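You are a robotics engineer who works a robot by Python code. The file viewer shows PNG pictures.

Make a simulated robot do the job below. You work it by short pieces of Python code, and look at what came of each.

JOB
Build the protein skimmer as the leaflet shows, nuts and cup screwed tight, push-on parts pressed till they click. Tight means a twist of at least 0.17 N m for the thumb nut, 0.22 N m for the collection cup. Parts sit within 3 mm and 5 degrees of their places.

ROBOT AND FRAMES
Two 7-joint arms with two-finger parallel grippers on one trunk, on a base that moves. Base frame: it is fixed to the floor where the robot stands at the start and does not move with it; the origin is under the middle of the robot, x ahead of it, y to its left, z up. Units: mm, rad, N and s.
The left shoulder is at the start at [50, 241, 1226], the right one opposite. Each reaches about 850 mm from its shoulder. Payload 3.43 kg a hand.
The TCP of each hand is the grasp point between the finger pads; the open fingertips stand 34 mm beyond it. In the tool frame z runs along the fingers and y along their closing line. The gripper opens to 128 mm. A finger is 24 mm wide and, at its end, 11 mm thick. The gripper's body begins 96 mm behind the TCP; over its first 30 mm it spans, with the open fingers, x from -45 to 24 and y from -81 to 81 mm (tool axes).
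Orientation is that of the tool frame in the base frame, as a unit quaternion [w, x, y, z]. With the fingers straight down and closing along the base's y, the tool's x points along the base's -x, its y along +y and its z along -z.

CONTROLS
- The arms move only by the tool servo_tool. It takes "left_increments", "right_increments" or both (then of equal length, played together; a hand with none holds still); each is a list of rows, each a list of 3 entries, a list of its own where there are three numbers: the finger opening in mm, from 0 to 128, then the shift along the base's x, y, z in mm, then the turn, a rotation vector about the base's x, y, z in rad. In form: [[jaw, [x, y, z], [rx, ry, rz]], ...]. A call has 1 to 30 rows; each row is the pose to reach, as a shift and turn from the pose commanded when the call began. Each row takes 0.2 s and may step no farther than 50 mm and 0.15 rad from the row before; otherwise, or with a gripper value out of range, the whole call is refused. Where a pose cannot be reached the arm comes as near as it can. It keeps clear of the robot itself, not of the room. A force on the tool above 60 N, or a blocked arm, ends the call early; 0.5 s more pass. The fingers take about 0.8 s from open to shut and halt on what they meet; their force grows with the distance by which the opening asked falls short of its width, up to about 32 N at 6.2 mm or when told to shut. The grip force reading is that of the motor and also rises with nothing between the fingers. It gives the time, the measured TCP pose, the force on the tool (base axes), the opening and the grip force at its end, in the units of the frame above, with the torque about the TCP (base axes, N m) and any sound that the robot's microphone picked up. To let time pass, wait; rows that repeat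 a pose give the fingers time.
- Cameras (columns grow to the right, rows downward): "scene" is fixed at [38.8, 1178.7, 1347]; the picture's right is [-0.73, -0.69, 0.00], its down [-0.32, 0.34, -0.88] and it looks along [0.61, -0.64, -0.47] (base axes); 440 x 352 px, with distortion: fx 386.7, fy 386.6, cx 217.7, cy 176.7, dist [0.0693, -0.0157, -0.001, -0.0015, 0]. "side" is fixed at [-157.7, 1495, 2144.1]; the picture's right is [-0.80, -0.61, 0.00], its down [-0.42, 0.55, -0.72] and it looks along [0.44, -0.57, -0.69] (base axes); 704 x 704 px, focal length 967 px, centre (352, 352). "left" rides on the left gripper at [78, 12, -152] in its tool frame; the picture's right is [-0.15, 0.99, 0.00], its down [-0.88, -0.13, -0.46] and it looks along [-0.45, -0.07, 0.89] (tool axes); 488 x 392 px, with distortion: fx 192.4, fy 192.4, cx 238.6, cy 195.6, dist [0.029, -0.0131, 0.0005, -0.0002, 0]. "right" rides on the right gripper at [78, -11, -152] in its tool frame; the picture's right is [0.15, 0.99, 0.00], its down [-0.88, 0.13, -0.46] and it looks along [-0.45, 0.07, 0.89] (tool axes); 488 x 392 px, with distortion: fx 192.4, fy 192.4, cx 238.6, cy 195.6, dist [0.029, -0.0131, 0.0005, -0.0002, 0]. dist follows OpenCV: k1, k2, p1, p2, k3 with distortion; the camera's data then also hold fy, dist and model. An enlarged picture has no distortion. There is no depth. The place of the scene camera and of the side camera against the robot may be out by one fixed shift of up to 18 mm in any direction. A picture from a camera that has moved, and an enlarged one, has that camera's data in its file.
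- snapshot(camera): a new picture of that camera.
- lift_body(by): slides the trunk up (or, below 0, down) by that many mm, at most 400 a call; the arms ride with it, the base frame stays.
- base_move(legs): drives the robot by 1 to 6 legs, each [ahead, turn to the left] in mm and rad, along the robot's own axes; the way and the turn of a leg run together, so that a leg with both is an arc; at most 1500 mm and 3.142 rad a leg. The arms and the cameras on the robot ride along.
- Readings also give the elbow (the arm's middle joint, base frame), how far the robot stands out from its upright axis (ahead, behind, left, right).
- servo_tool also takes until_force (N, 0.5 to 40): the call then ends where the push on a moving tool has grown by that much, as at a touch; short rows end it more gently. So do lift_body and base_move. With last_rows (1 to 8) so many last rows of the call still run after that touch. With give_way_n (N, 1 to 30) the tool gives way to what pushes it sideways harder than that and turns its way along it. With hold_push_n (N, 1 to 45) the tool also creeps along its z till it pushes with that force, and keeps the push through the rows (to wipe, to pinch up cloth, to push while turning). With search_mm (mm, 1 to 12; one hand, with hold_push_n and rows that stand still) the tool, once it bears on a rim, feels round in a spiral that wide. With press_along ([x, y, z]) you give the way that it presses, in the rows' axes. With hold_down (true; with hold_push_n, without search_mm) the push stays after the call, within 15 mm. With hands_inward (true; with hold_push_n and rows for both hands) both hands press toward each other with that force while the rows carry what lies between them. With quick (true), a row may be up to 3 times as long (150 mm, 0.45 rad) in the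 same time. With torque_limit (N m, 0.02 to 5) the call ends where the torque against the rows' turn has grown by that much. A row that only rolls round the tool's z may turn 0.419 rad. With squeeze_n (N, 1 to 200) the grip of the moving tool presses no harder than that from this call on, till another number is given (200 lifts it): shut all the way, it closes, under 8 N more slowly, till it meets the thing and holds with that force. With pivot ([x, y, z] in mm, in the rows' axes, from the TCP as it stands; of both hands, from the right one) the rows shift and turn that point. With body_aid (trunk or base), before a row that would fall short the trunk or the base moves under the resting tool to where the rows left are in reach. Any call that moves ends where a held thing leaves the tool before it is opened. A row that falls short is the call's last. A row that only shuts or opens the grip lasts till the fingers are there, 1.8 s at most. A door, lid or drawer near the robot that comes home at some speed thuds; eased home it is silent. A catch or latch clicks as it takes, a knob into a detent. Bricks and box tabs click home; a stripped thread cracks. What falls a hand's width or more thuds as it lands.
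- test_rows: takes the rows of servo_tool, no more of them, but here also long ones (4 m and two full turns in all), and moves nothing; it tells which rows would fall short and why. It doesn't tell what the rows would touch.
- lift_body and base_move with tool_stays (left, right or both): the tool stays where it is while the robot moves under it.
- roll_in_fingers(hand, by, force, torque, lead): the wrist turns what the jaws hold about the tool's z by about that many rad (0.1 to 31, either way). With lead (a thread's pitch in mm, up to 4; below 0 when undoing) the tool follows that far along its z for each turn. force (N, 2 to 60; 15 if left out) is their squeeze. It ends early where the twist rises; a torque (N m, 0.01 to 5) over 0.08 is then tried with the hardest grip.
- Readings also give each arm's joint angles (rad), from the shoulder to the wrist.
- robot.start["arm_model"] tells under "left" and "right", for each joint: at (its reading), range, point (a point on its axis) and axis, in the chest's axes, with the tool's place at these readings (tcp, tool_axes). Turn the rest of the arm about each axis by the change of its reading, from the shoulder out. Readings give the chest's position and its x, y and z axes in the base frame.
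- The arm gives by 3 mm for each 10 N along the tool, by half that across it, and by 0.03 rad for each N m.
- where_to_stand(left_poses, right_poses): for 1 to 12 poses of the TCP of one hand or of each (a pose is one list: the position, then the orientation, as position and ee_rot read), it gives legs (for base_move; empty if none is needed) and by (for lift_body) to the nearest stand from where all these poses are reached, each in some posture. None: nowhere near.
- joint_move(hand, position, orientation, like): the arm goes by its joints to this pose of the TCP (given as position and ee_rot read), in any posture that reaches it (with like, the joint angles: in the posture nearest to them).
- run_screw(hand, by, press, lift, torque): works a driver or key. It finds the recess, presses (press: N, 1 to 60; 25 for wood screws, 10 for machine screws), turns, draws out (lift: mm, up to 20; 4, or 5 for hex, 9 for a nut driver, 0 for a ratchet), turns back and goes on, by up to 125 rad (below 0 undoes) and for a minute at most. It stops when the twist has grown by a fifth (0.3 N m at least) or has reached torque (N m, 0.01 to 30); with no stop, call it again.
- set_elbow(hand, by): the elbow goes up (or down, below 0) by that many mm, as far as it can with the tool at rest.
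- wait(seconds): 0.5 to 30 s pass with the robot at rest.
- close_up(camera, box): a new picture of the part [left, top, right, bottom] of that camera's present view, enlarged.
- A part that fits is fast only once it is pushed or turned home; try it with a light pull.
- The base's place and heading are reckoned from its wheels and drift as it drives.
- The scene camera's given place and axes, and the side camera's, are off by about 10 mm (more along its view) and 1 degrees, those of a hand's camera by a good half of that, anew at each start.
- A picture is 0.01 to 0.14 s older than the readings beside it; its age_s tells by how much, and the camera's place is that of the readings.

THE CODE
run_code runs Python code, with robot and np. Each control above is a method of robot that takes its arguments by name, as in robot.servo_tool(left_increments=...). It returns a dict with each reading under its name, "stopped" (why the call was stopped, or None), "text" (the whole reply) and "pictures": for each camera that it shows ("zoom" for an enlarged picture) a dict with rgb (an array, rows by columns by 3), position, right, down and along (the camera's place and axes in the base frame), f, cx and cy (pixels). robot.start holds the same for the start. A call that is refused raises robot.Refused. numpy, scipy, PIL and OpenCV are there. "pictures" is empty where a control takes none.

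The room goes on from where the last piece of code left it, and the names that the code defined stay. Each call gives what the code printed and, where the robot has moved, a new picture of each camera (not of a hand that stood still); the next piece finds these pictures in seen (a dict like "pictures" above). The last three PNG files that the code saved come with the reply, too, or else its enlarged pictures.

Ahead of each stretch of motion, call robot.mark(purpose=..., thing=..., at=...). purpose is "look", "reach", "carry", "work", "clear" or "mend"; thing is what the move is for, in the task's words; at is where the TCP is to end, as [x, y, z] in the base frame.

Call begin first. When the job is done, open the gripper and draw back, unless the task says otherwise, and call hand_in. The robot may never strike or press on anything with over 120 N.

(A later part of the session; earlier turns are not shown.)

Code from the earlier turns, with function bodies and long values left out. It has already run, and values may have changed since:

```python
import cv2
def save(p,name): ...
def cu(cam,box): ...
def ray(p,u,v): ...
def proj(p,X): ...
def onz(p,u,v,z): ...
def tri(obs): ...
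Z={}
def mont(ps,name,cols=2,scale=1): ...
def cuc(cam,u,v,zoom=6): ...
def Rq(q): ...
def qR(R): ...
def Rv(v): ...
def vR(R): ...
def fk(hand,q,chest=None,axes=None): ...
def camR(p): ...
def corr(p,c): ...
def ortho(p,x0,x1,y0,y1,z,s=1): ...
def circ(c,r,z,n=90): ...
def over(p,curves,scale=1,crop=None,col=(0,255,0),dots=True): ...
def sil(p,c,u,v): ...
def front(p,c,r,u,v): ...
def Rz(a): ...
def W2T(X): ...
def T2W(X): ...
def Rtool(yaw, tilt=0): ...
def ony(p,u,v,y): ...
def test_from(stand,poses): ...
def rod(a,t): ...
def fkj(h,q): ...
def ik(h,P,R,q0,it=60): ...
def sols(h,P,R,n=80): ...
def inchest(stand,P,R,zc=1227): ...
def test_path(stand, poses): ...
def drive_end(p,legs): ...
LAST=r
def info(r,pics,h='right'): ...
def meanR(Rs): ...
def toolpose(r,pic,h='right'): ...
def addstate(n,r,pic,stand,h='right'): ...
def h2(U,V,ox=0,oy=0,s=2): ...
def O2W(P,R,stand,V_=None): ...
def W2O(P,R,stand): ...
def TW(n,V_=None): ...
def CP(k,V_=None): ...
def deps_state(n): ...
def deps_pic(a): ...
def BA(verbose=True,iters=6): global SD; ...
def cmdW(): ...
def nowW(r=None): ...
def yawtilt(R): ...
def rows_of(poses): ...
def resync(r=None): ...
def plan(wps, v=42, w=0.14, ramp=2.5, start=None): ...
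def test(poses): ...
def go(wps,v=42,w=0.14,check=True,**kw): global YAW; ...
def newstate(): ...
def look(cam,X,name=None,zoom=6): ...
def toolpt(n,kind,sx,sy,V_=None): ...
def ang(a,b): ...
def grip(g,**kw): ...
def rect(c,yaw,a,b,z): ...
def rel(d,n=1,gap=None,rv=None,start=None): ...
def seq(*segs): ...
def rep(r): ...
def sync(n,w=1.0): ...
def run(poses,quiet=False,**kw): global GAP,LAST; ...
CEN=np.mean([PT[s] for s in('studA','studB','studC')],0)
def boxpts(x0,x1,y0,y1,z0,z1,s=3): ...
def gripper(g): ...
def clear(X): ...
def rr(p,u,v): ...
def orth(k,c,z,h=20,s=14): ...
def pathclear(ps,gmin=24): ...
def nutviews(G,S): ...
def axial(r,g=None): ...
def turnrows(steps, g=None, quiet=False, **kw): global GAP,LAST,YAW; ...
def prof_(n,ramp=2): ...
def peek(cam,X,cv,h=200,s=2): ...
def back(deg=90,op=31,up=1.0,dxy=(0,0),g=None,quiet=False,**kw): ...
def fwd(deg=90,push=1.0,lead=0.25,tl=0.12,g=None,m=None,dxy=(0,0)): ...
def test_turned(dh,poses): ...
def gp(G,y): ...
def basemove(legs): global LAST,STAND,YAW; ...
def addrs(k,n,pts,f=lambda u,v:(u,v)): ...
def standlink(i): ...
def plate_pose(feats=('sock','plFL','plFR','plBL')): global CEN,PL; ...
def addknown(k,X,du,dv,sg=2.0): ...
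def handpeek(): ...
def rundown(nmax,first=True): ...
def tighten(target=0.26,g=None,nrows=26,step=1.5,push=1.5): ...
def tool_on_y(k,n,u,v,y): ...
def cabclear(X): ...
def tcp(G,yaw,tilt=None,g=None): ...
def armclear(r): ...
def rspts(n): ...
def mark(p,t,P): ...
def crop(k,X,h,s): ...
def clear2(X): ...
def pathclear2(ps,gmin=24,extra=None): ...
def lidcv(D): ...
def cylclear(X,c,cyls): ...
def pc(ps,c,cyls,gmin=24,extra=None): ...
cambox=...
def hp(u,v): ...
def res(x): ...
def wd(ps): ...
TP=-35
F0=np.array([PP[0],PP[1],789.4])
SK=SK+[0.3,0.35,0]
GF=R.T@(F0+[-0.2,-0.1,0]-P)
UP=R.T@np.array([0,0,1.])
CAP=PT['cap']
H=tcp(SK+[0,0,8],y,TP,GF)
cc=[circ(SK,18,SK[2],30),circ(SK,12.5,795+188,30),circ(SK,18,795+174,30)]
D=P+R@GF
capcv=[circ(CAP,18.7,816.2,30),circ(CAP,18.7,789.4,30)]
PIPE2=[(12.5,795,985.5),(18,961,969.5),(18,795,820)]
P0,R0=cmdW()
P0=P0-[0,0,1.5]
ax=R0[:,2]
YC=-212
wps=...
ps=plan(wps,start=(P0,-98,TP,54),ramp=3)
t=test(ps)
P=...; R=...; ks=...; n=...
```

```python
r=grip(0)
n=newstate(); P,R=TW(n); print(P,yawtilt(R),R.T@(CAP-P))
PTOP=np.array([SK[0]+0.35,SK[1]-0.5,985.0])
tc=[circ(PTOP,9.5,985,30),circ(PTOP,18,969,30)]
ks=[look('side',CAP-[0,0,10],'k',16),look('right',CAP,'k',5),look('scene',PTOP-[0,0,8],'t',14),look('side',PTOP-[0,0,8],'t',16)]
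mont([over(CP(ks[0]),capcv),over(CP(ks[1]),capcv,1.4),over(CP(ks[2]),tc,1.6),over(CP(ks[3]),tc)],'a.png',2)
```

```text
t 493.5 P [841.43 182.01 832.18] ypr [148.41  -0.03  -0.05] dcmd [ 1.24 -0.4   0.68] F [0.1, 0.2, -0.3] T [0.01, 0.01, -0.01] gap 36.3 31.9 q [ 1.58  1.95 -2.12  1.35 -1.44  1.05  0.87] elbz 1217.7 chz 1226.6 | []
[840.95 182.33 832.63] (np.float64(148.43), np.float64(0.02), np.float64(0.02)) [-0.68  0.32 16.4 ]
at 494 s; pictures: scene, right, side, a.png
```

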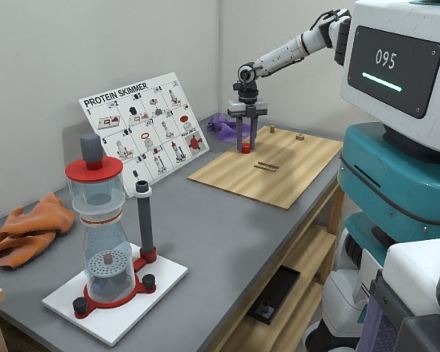

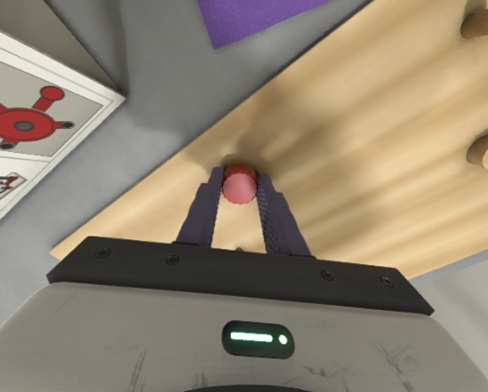

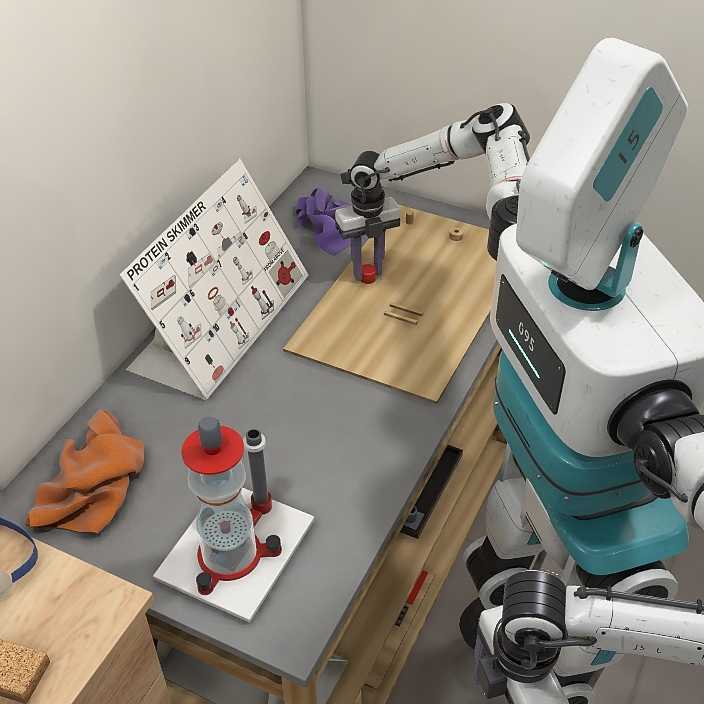

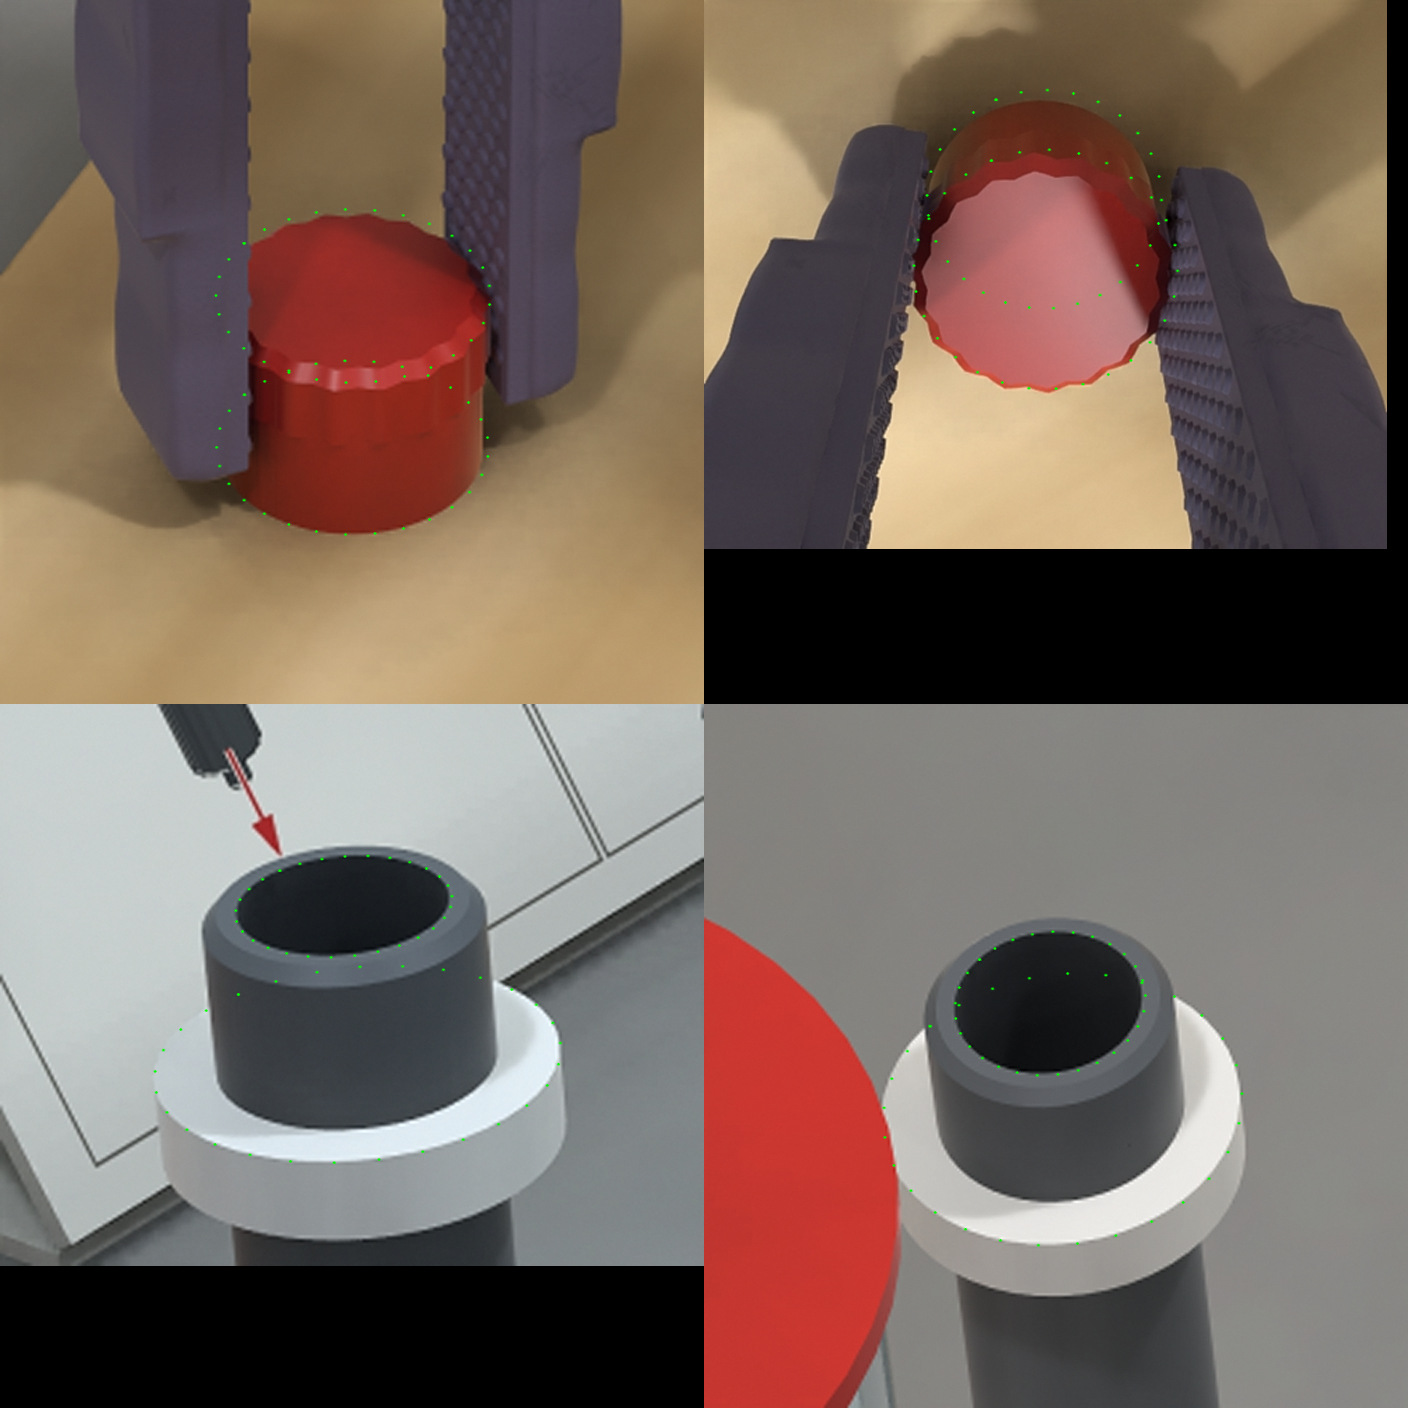

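```python
GK=np.array([-1.0,0,43.2]); cappts=circ(GK,18,GK[2],24)
YK=-214; H=tcp(PTOP+[0,0,7],YK,0,GK); P0=cmdW()[0]
w2=[(P0+[0,1,30],YC,0,0),([755,480,1000],-213,0,0),(H+[20,-45,20],YK,0,0),(H,YK,0,0)]
ps=plan(w2,ramp=3.5); end=[(0,H-[0,0,24],Rtool(YK,0))]; t=test(ps+end)
c1=min(pathclear2(ps+end,36,extra=cappts)); c2=pc(ps,PTOP,PIPE2,36,extra=cappts)
print(len(ps),t,c1,c2[-6:])
if 'every row' in t and c1>20:
    mark('carry','cap',H)
    r=run(ps); YAW=YK
    n=newstate(); P,R=TW(n); D=P+R@GK; print(P,yawtilt(R),D-PTOP)
    ks=[look('scene',PTOP+[0,0,5],'c',11),look('side',PTOP+[0,0,5],'c',14),look('right',D,'l',4)]
    cc=[circ(D,18,D[2],30),circ(PTOP,18,969,30)]
    mont([over(CP(ks[0]),cc,1.6),over(CP(ks[1]),cc),over(CP(ks[2]),cc,1.4)],'a.png',2)
```

```text
20 every row is in reach 31.2 [116, 80, 45, 23, 12, 8]
t 497.9 P [ 611.29  791.82 1034.98] ypr [146.72   0.    -0.39] dcmd [ 0.6   0.6  -0.22] F [-0.5, 0.9, 0.4] T [0.03, 0.01, -0.01] gap 36.3 31.8 q [ 1.63  0.58 -1.51  1.51 -1.53  1.66  2.47] elbz 1240.6 chz 1225.9 | []
[ 611.01  791.88 1035.51] (np.float64(146.74), np.float64(0.03), np.float64(-0.35)) [0.44 0.89 7.31]
at 498 s; pictures: scene, right, side, a.png
```

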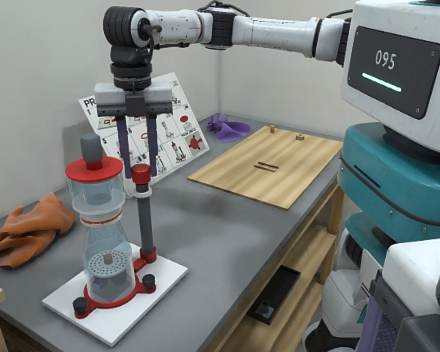

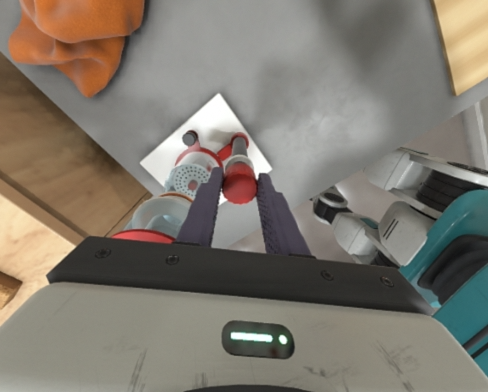

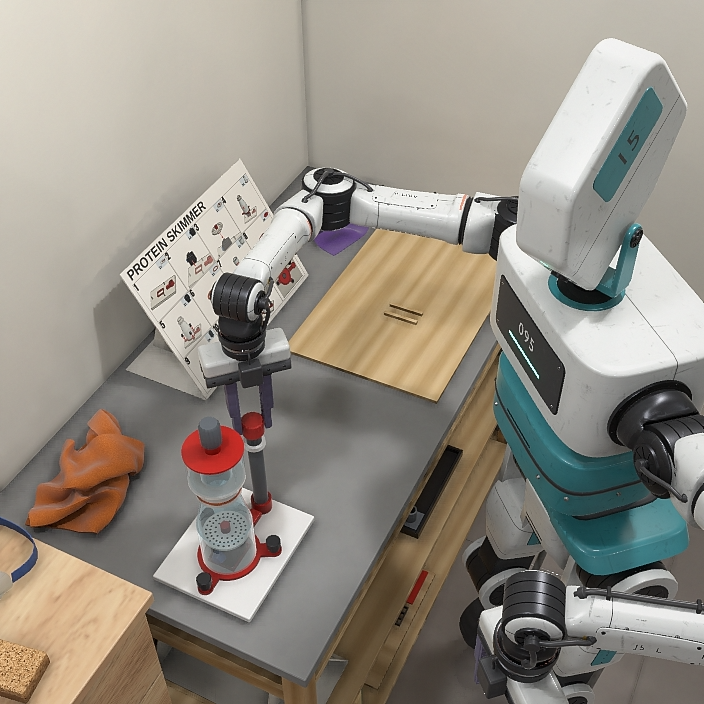

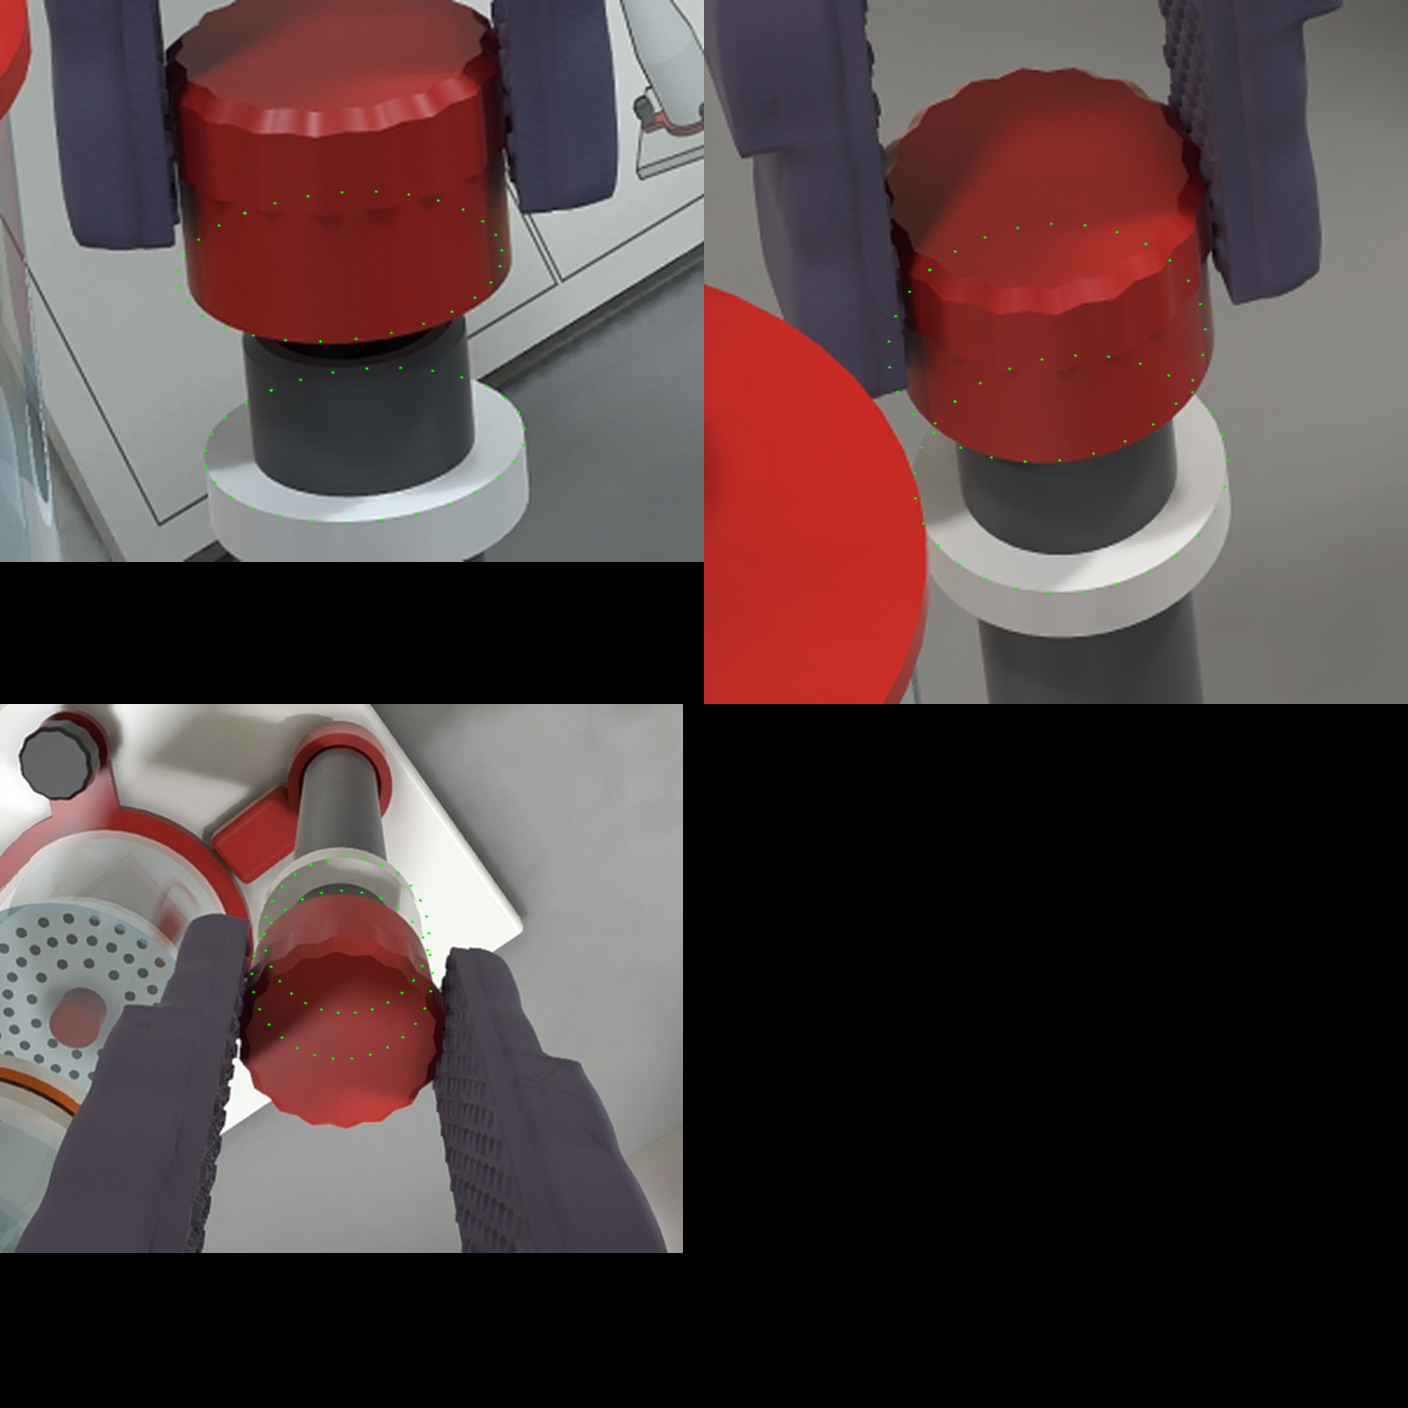

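```python
mark('carry','cap',H-[0,0,23])
r=run(seq(([0.1,0.1,-27],9)),until_force=6)
n=newstate(); P,R=TW(n); D=P+R@GK; print(P,yawtilt(R),D-PTOP)
ks=[look('scene',PTOP+[0,0,-5],'c',11),look('side',PTOP+[0,0,-5],'c',14)]
cc=[circ(PTOP,18,969,30)]
mont([over(CP(ks[0]),cc,1.6),over(CP(ks[1]),cc)],'a.png',2)
```

```text
t 500.4 P [ 611.56  790.79 1013.66] ypr [146.74   0.02  -0.43] dcmd [ 0.79 -0.51 -0.  ] F [-0.8, -0.1, 1.1] T [0.0, -0.04, -0.03] gap 36.3 32.0 q [ 1.59  0.59 -1.53  1.52 -1.56  1.62  2.47] elbz 1231.0 chz 1225.8 | ['heard: pop', "stopped in row 9 (right hand): the force on the tool changed by as much as was asked; the commanded pose now lies on the row's line, as far along as the tool got"]
[ 611.36  791.09 1014.01] (np.float64(146.74), np.float64(0.06), np.float64(-0.4)) [  0.79   0.14 -14.19]
at 500 s; pictures: scene, right, side, a.png
```

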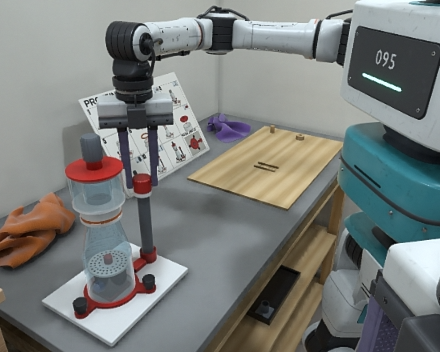

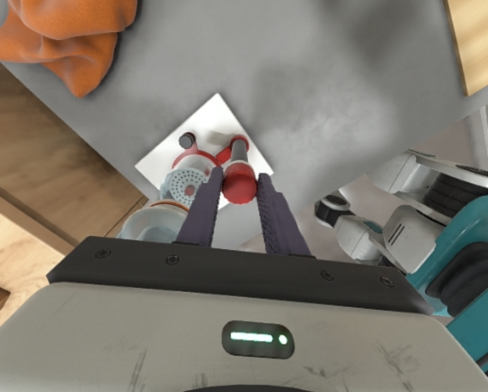

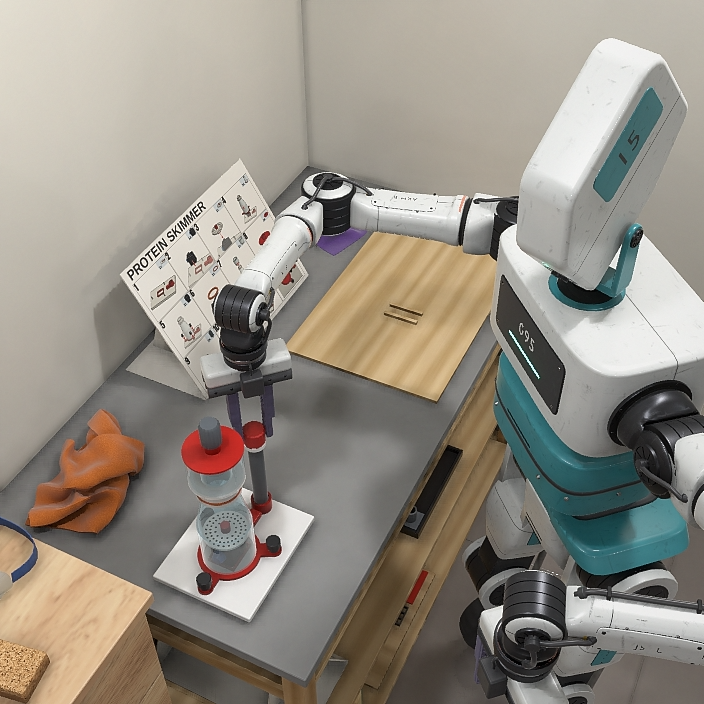

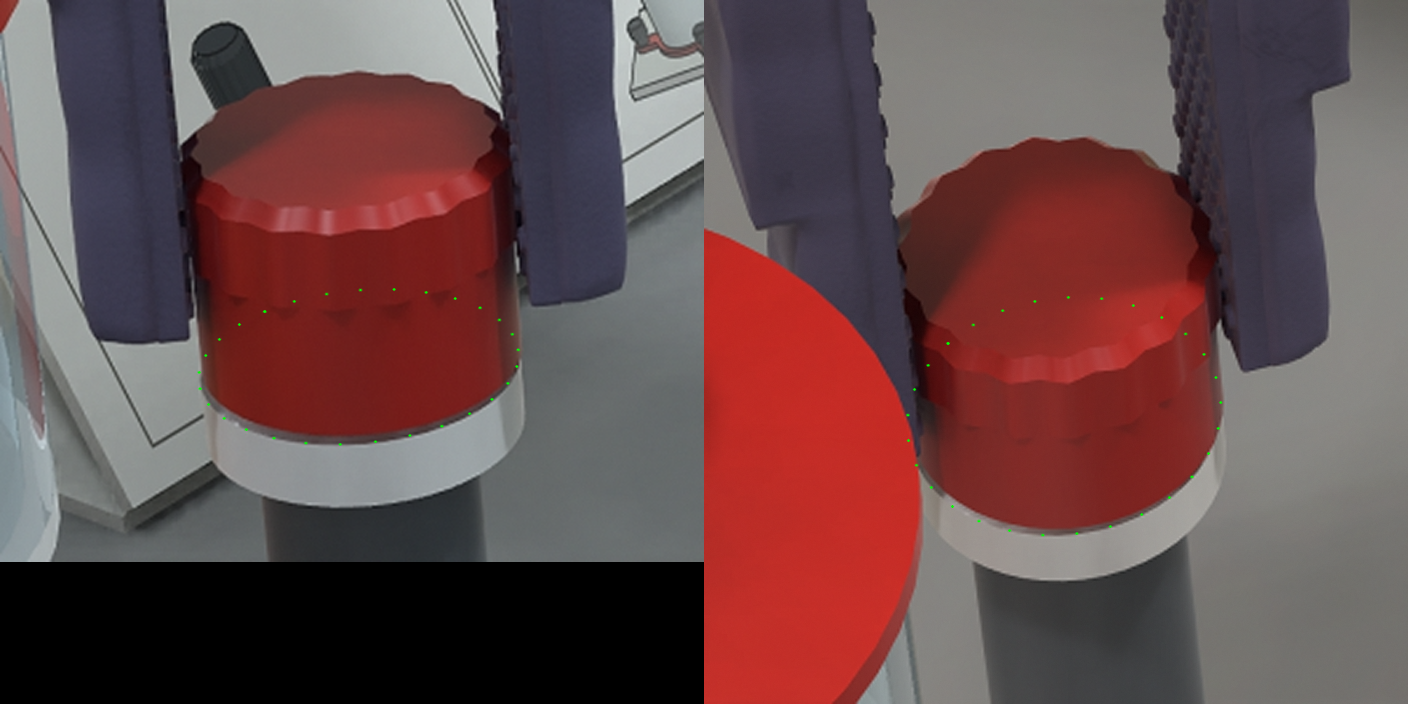

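```python
mark('work','cap',H-[0,0,22])
r=run(seq(([0,0,-7],3)))
n=newstate(); P,R=TW(n); print(P+R@GK-PTOP)
k0=look('scene',PTOP+[0,0,-5],'c',11)
dz=nowW()[0][2]-cmdW()[0][2]
r=run(seq(([0,0,dz+2.6],3)))
n=newstate(); P,R=TW(n); print(P+R@GK-PTOP)
k1=look('scene',PTOP+[0,0,-5],'c',11)
mont([over(CP(k0),cc,1.6),over(CP(k1),cc,1.6)],'a.png',2)
```

```text
t 501.4 P [ 610.87  791.2  1011.67] ypr [146.74   0.07  -0.46] dcmd [ 0.09 -0.1   5.01] F [1.5, 0.9, 11.9] T [-0.18, 0.05, 0.03] gap 36.3 32.0 q [ 1.59  0.59 -1.53  1.52 -1.56  1.62  2.47] elbz 1230.8 chz 1225.2 | ['heard: snap, snap']
[  0.31   0.3  -16.02]
t 502.3 P [ 610.22  789.81 1014.07] ypr [146.74   0.02  -0.43] dcmd [-0.55 -1.49 -0.2 ] F [-0.1, -1.2, -1.0] T [0.02, -0.04, 0.0] gap 36.3 31.9 q [ 1.59  0.59 -1.52  1.52 -1.56  1.62  2.47] elbz 1229.6 chz 1225.0 | ['heard: pop']
[ -0.6   -0.54 -13.95]
at 502 s; pictures: scene, side, a.png
```

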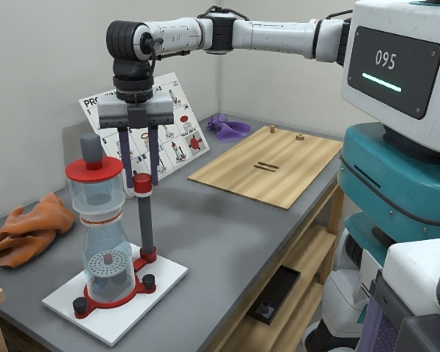

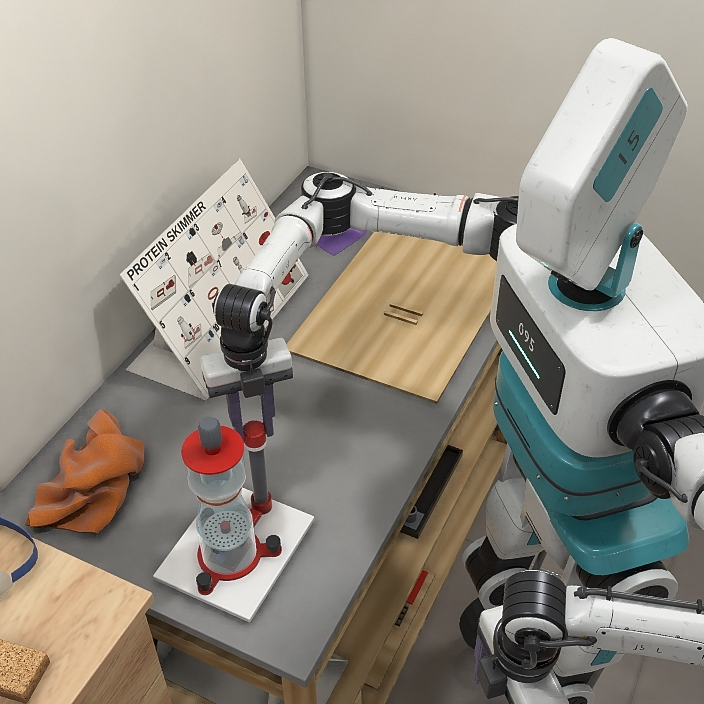

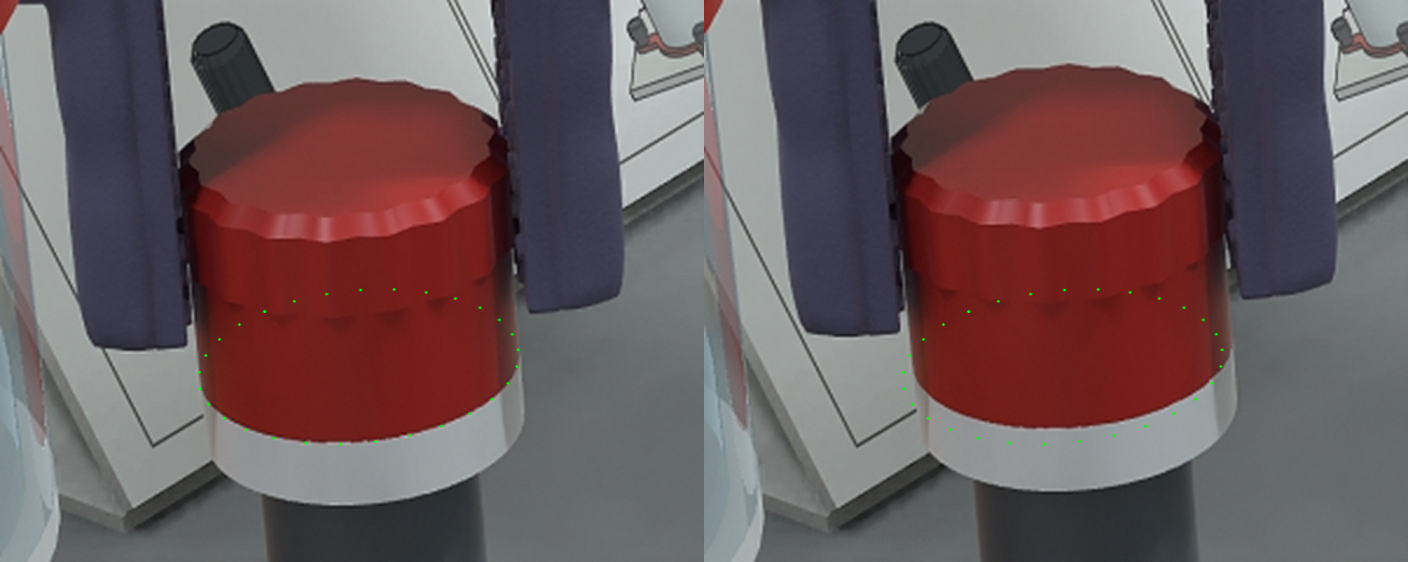

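```python
mark('mend','pipe',H-[0,0,23])
r=run(seq(([0.4,0.9,3],1),([0,0,23],3)))
n=newstate(); P,R=TW(n); D=P+R@GK; print(D-PTOP)
FT=D-[0,0,174]
ks=[look('scene',SK+[0,0,5],'c',12),look('side',SK+[0,0,5],'c',16),look('right',SK,'l',6),look('scene',D,'d',11)]
c2=[circ(SK,12.5,FT[2]+1.5,30),circ(SK,18,SK[2],30)]
mont([over(CP(ks[0]),c2,1.6),over(CP(ks[1]),c2),over(CP(ks[2]),c2,1.4),over(CP(ks[3]),[],1.6)],'a.png',2)
```

```text
t 503.5 P [ 610.33  791.43 1040.03] ypr [146.69   0.02  -0.39] dcmd [-0.84 -0.76 -0.24] F [0.2, -0.8, -0.8] T [-0.03, 0.02, -0.02] gap 36.3 31.9 q [ 1.63  0.58 -1.5   1.51 -1.53  1.67  2.47] elbz 1243.2 chz 1225.0 | []
[-0.47  0.63 12.23]
at 504 s; pictures: scene, right, side, a.png
```

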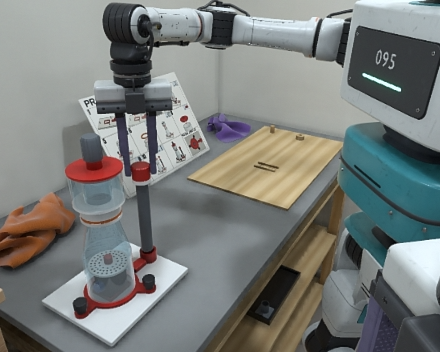

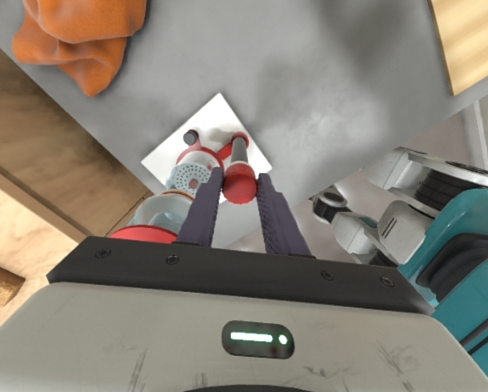

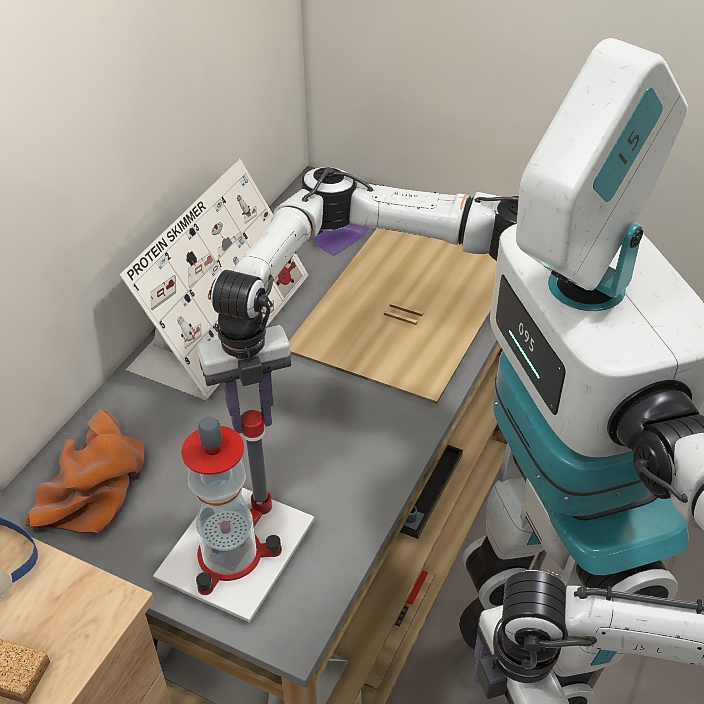

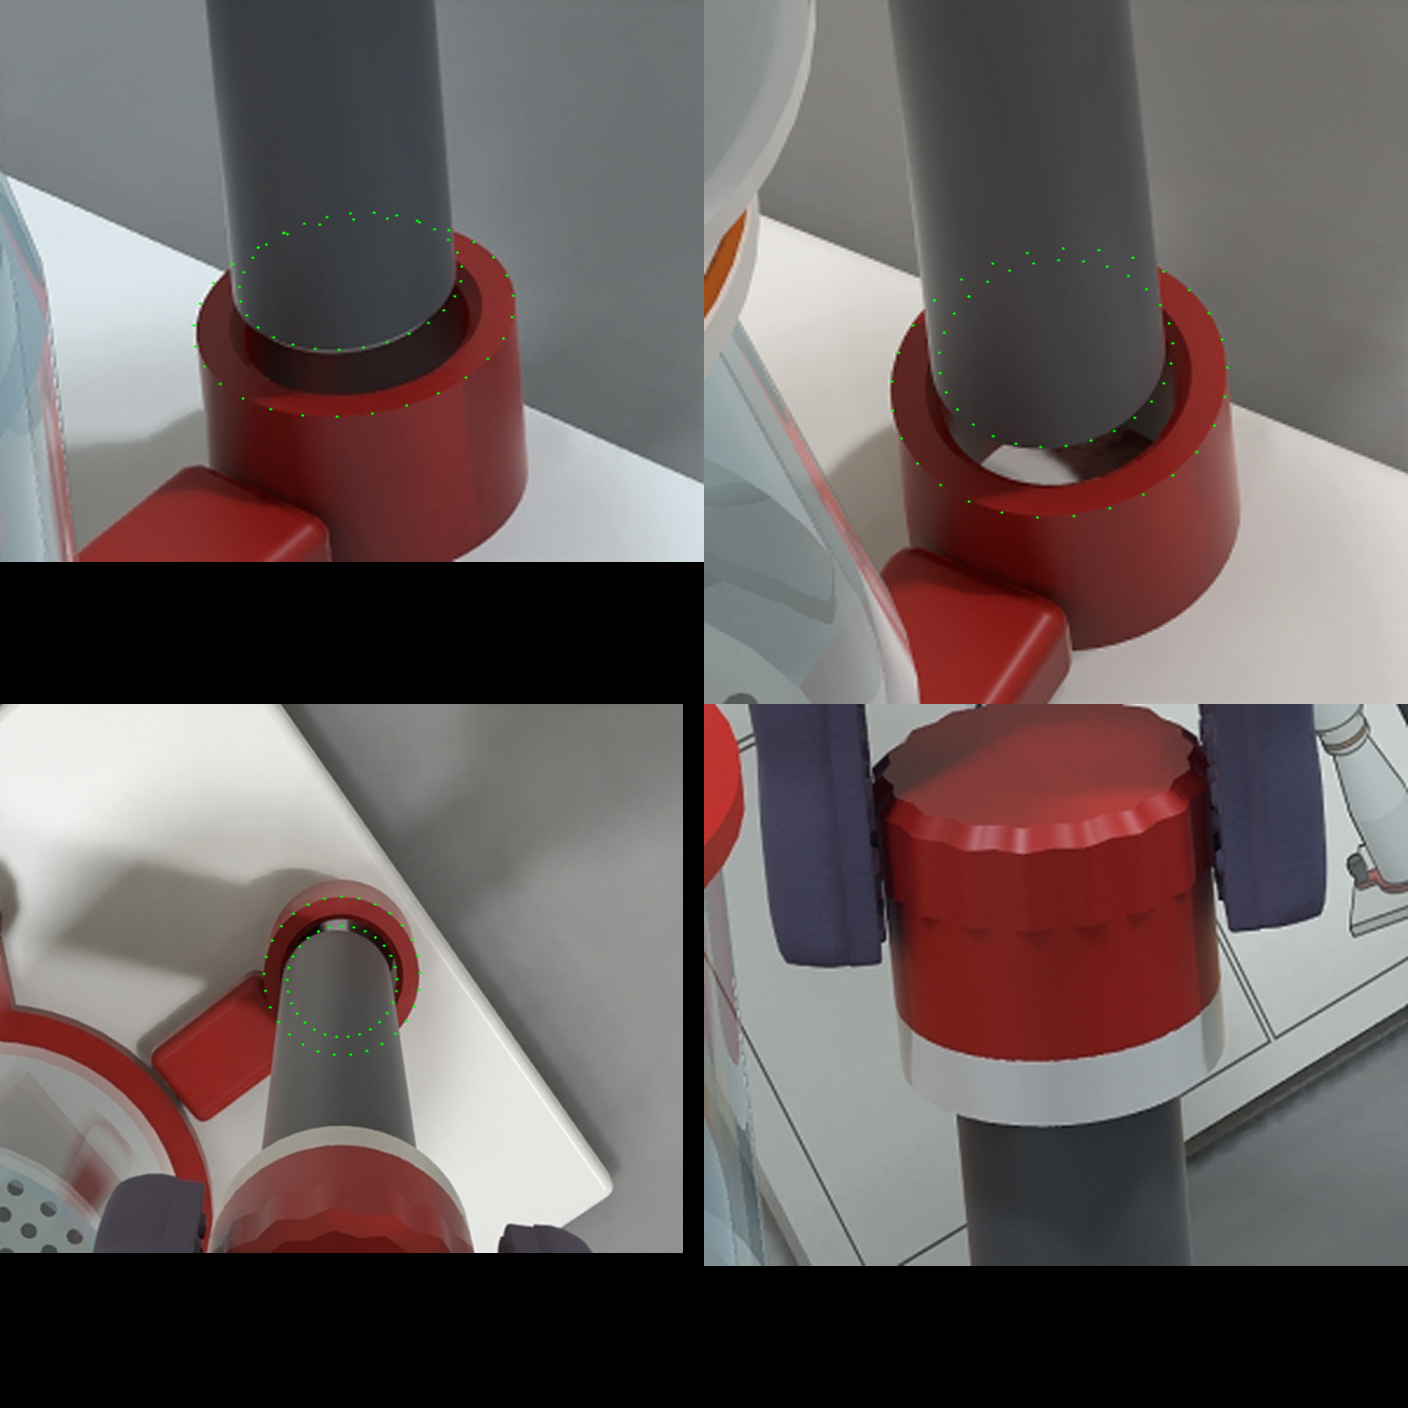

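```python
r=run(seq(([-0.37,-0.5,-2],1),([0,0,-24],7),([0,0,-6.8],4)),until_force=16)
n=newstate(); P,R=TW(n); D=P+R@GK; print(D-PTOP)
ks=[look('scene',PTOP+[0,0,-5],'c',11),look('side',PTOP+[0,0,-5],'c',14)]
mont([over(CP(ks[0]),cc,1.6),over(CP(ks[1]),cc)],'a.png',2)
```

```text
t 506.1 P [ 611.62  790.25 1011.64] ypr [146.67   0.06  -0.38] dcmd [ 0.82 -1.44  4.17] F [0.8, 1.7, 9.2] T [-0.16, 0.1, 0.04] gap 36.3 32.2 q [ 1.58  0.59 -1.52  1.52 -1.57  1.62  2.47] elbz 1232.8 chz 1225.2 | ['heard: snap']
[  0.93  -0.43 -16.18]
at 506 s; pictures: scene, right, side, a.png
```

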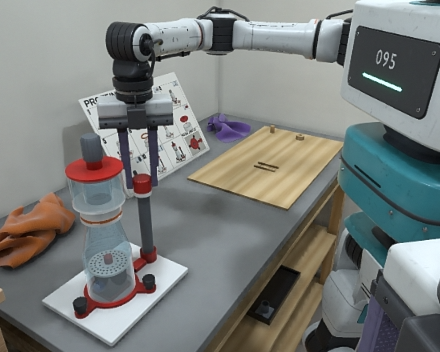

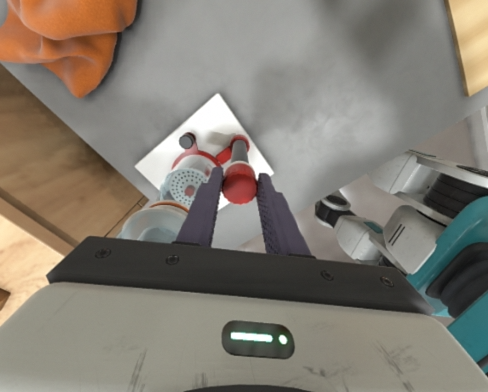

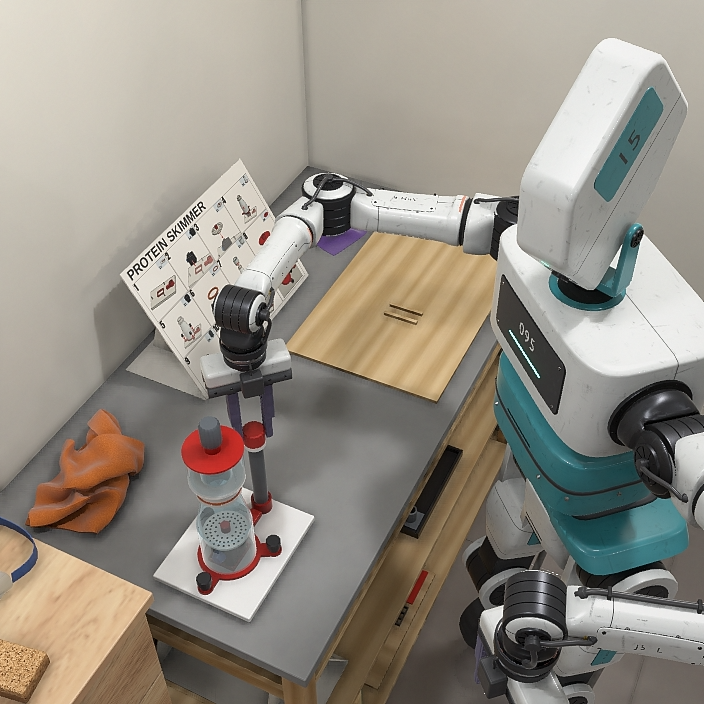

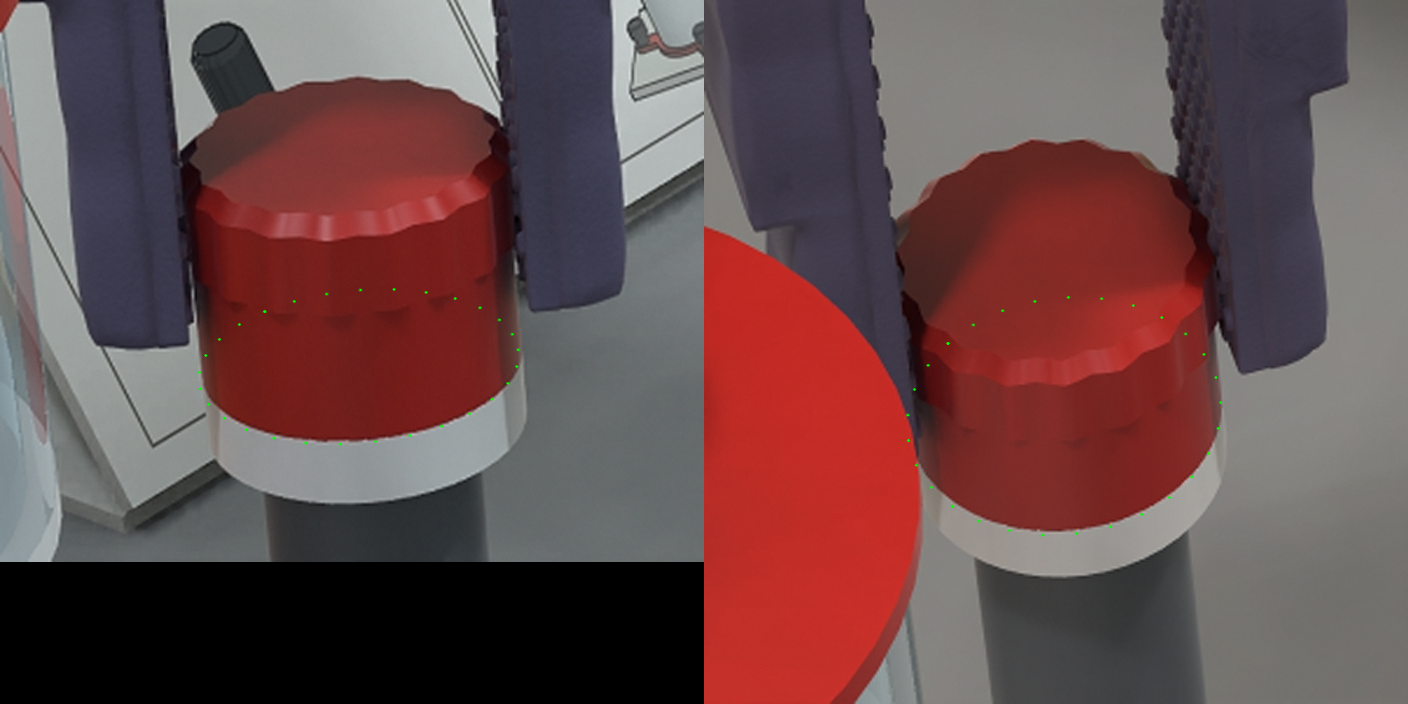

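```python
mark('clear','cap',cmdW()[0])
r=grip(56)
n=newstate(); P,R=TW(n)
ks=[look('scene',PTOP+[0,0,-5],'c',9),look('side',PTOP+[0,0,-5],'c',12)]
mont([over(CP(ks[0]),cc,1.6),over(CP(ks[1]),cc)],'a.png',2)
P0=cmdW()[0]; PIPE3=PIPE2+[(19.2,969,996)]
wps=[(P0+[1,-2,32],YK,0,56),(P0+[22,-70,62],YK,0,60),([690,540,1090],-205,0,70)]
ps=plan(wps,ramp=3); print(len(ps),test(ps),pathclear2(ps),pc(ps,PTOP,PIPE3))
```

```text
t 507.3 P [ 611.97  790.08 1012.63] ypr [146.68   0.01  -0.39] dcmd [ 1.17 -1.62  5.16] F [0.2, -0.3, -0.9] T [0.01, 0.0, 0.03] gap 56.2 0.0 q [ 1.58  0.59 -1.52  1.52 -1.57  1.62  2.47] elbz 1232.8 chz 1226.8 | []
10 every row is in reach [26.4, 30.9, 63.5, 99.5, 135.9, 172.2, 208.3, 999, 999, 999] [8, 16, 31, 49, 77, 110, 143, 178, 201, 212]
at 507 s; pictures: scene, right, side, a.png
```

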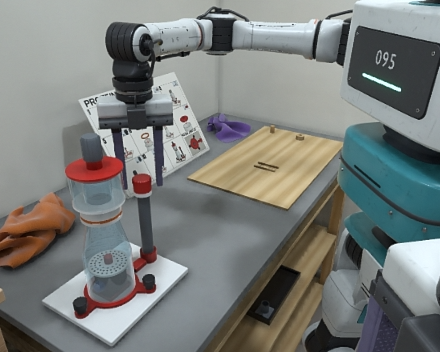

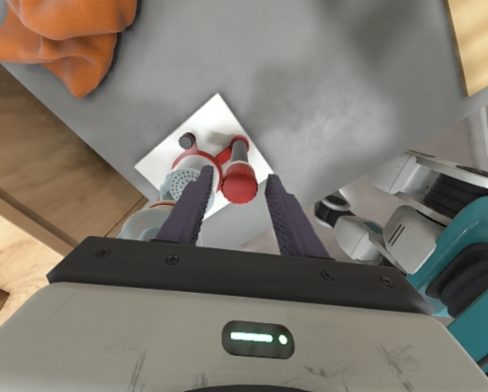

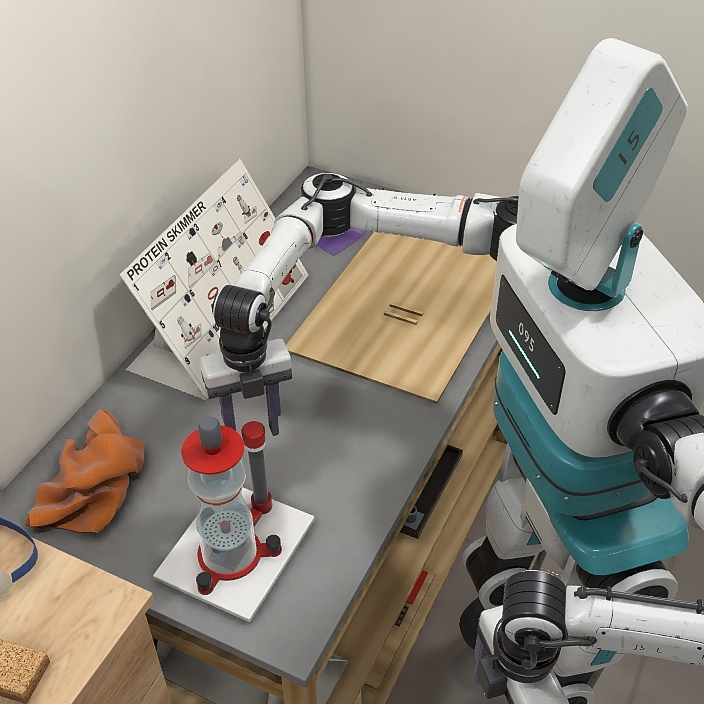

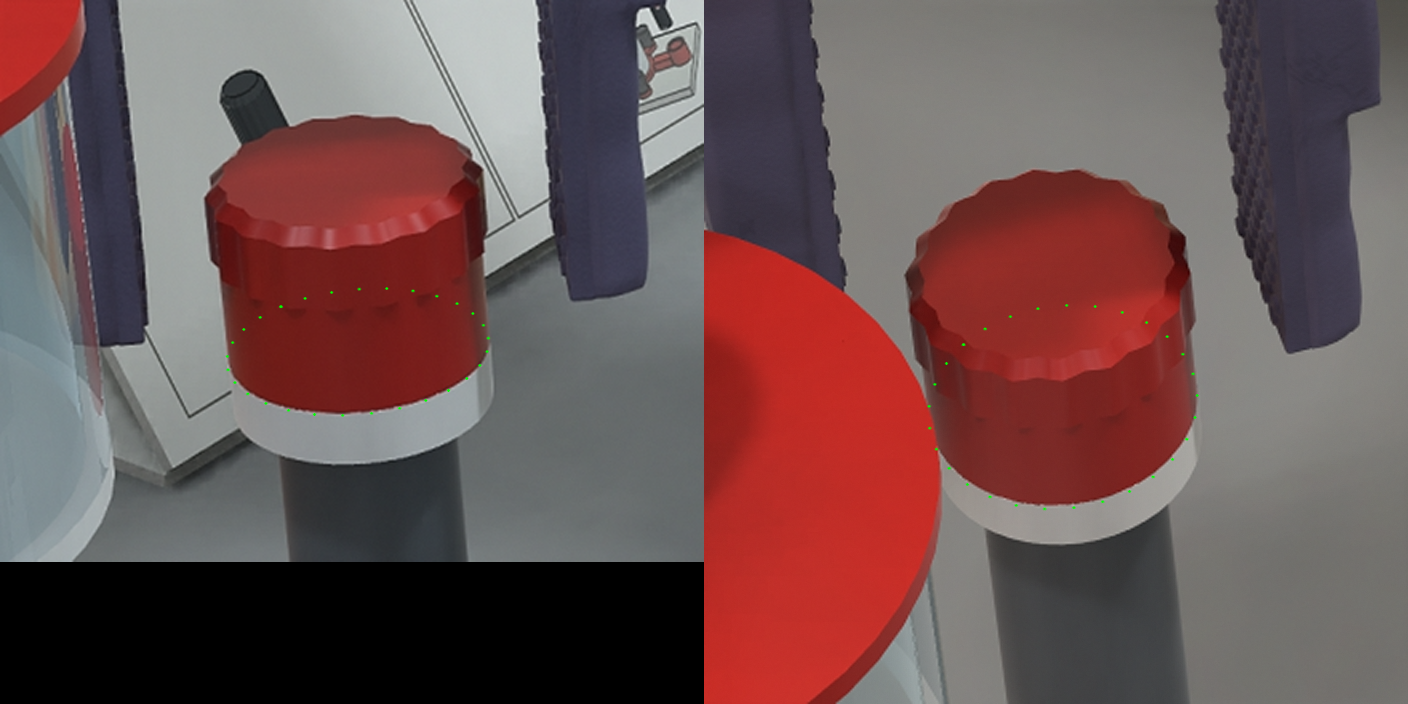

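```python
print([l for l in LAST['text'].split('\n') if not l.startswith(('left','right_'))])
resync(); P0=cmdW()[0]
wps=[(P0+[1,-2,32],YK,0,56),(P0+[22,-70,58],YK,0,60),([690,540,1085],-205,0,80)]
mark('clear','protein skimmer',wps[-1][0])
r=go(wps)
n=newstate()
C0=np.array([598,860,950.])
ks=[look('scene',C0,'e',1.6),look('side',C0,'e',3),look('side',[CEN[0],CEN[1],830],'f',6),look('right',C0,'e',1.5)]
p=robot.close_up(camera='side',box=[228,250,312,334])['pictures']['zoom']
mont([cv2.resize(Z[ks[0]]['rgb'],None,fx=1.6,fy=1.6,interpolation=cv2.INTER_CUBIC),Z[ks[1]],Z[ks[2]],p],'a.png',2)
```

```text
['t: 507.3', "right joints allow a turn about the tool's z of: [0.524, -5.411]", 'trunk travel left (down, up): [-398.0, 3.0]', 'robot x, y, heading: [180.1, 471.3, 0.946]', 'stands out: [580.0, 280.0, 611.0, 461.0]', 'chest position: [180.0, 468.5, 1226.8]', 'chest axes: [[0.582, 0.8132, 0.0], [-0.8132, 0.582, 0.0], [0.0, 0.0, 1.0]]']
t 509.6 P [ 688.31  541.02 1080.2 ] ypr [154.81   0.     0.04] dcmd [-1.69  1.02 -4.8 ] F [0.3, 0.5, 0.1] T [-0.01, -0.01, 0.02] gap 78.3 0.0 q [ 1.67  1.41 -1.36  2.07 -1.41  1.83  2.09] elbz 1236.8 chz 1226.9 | []
at 510 s; pictures: scene, right, side, a.png
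```

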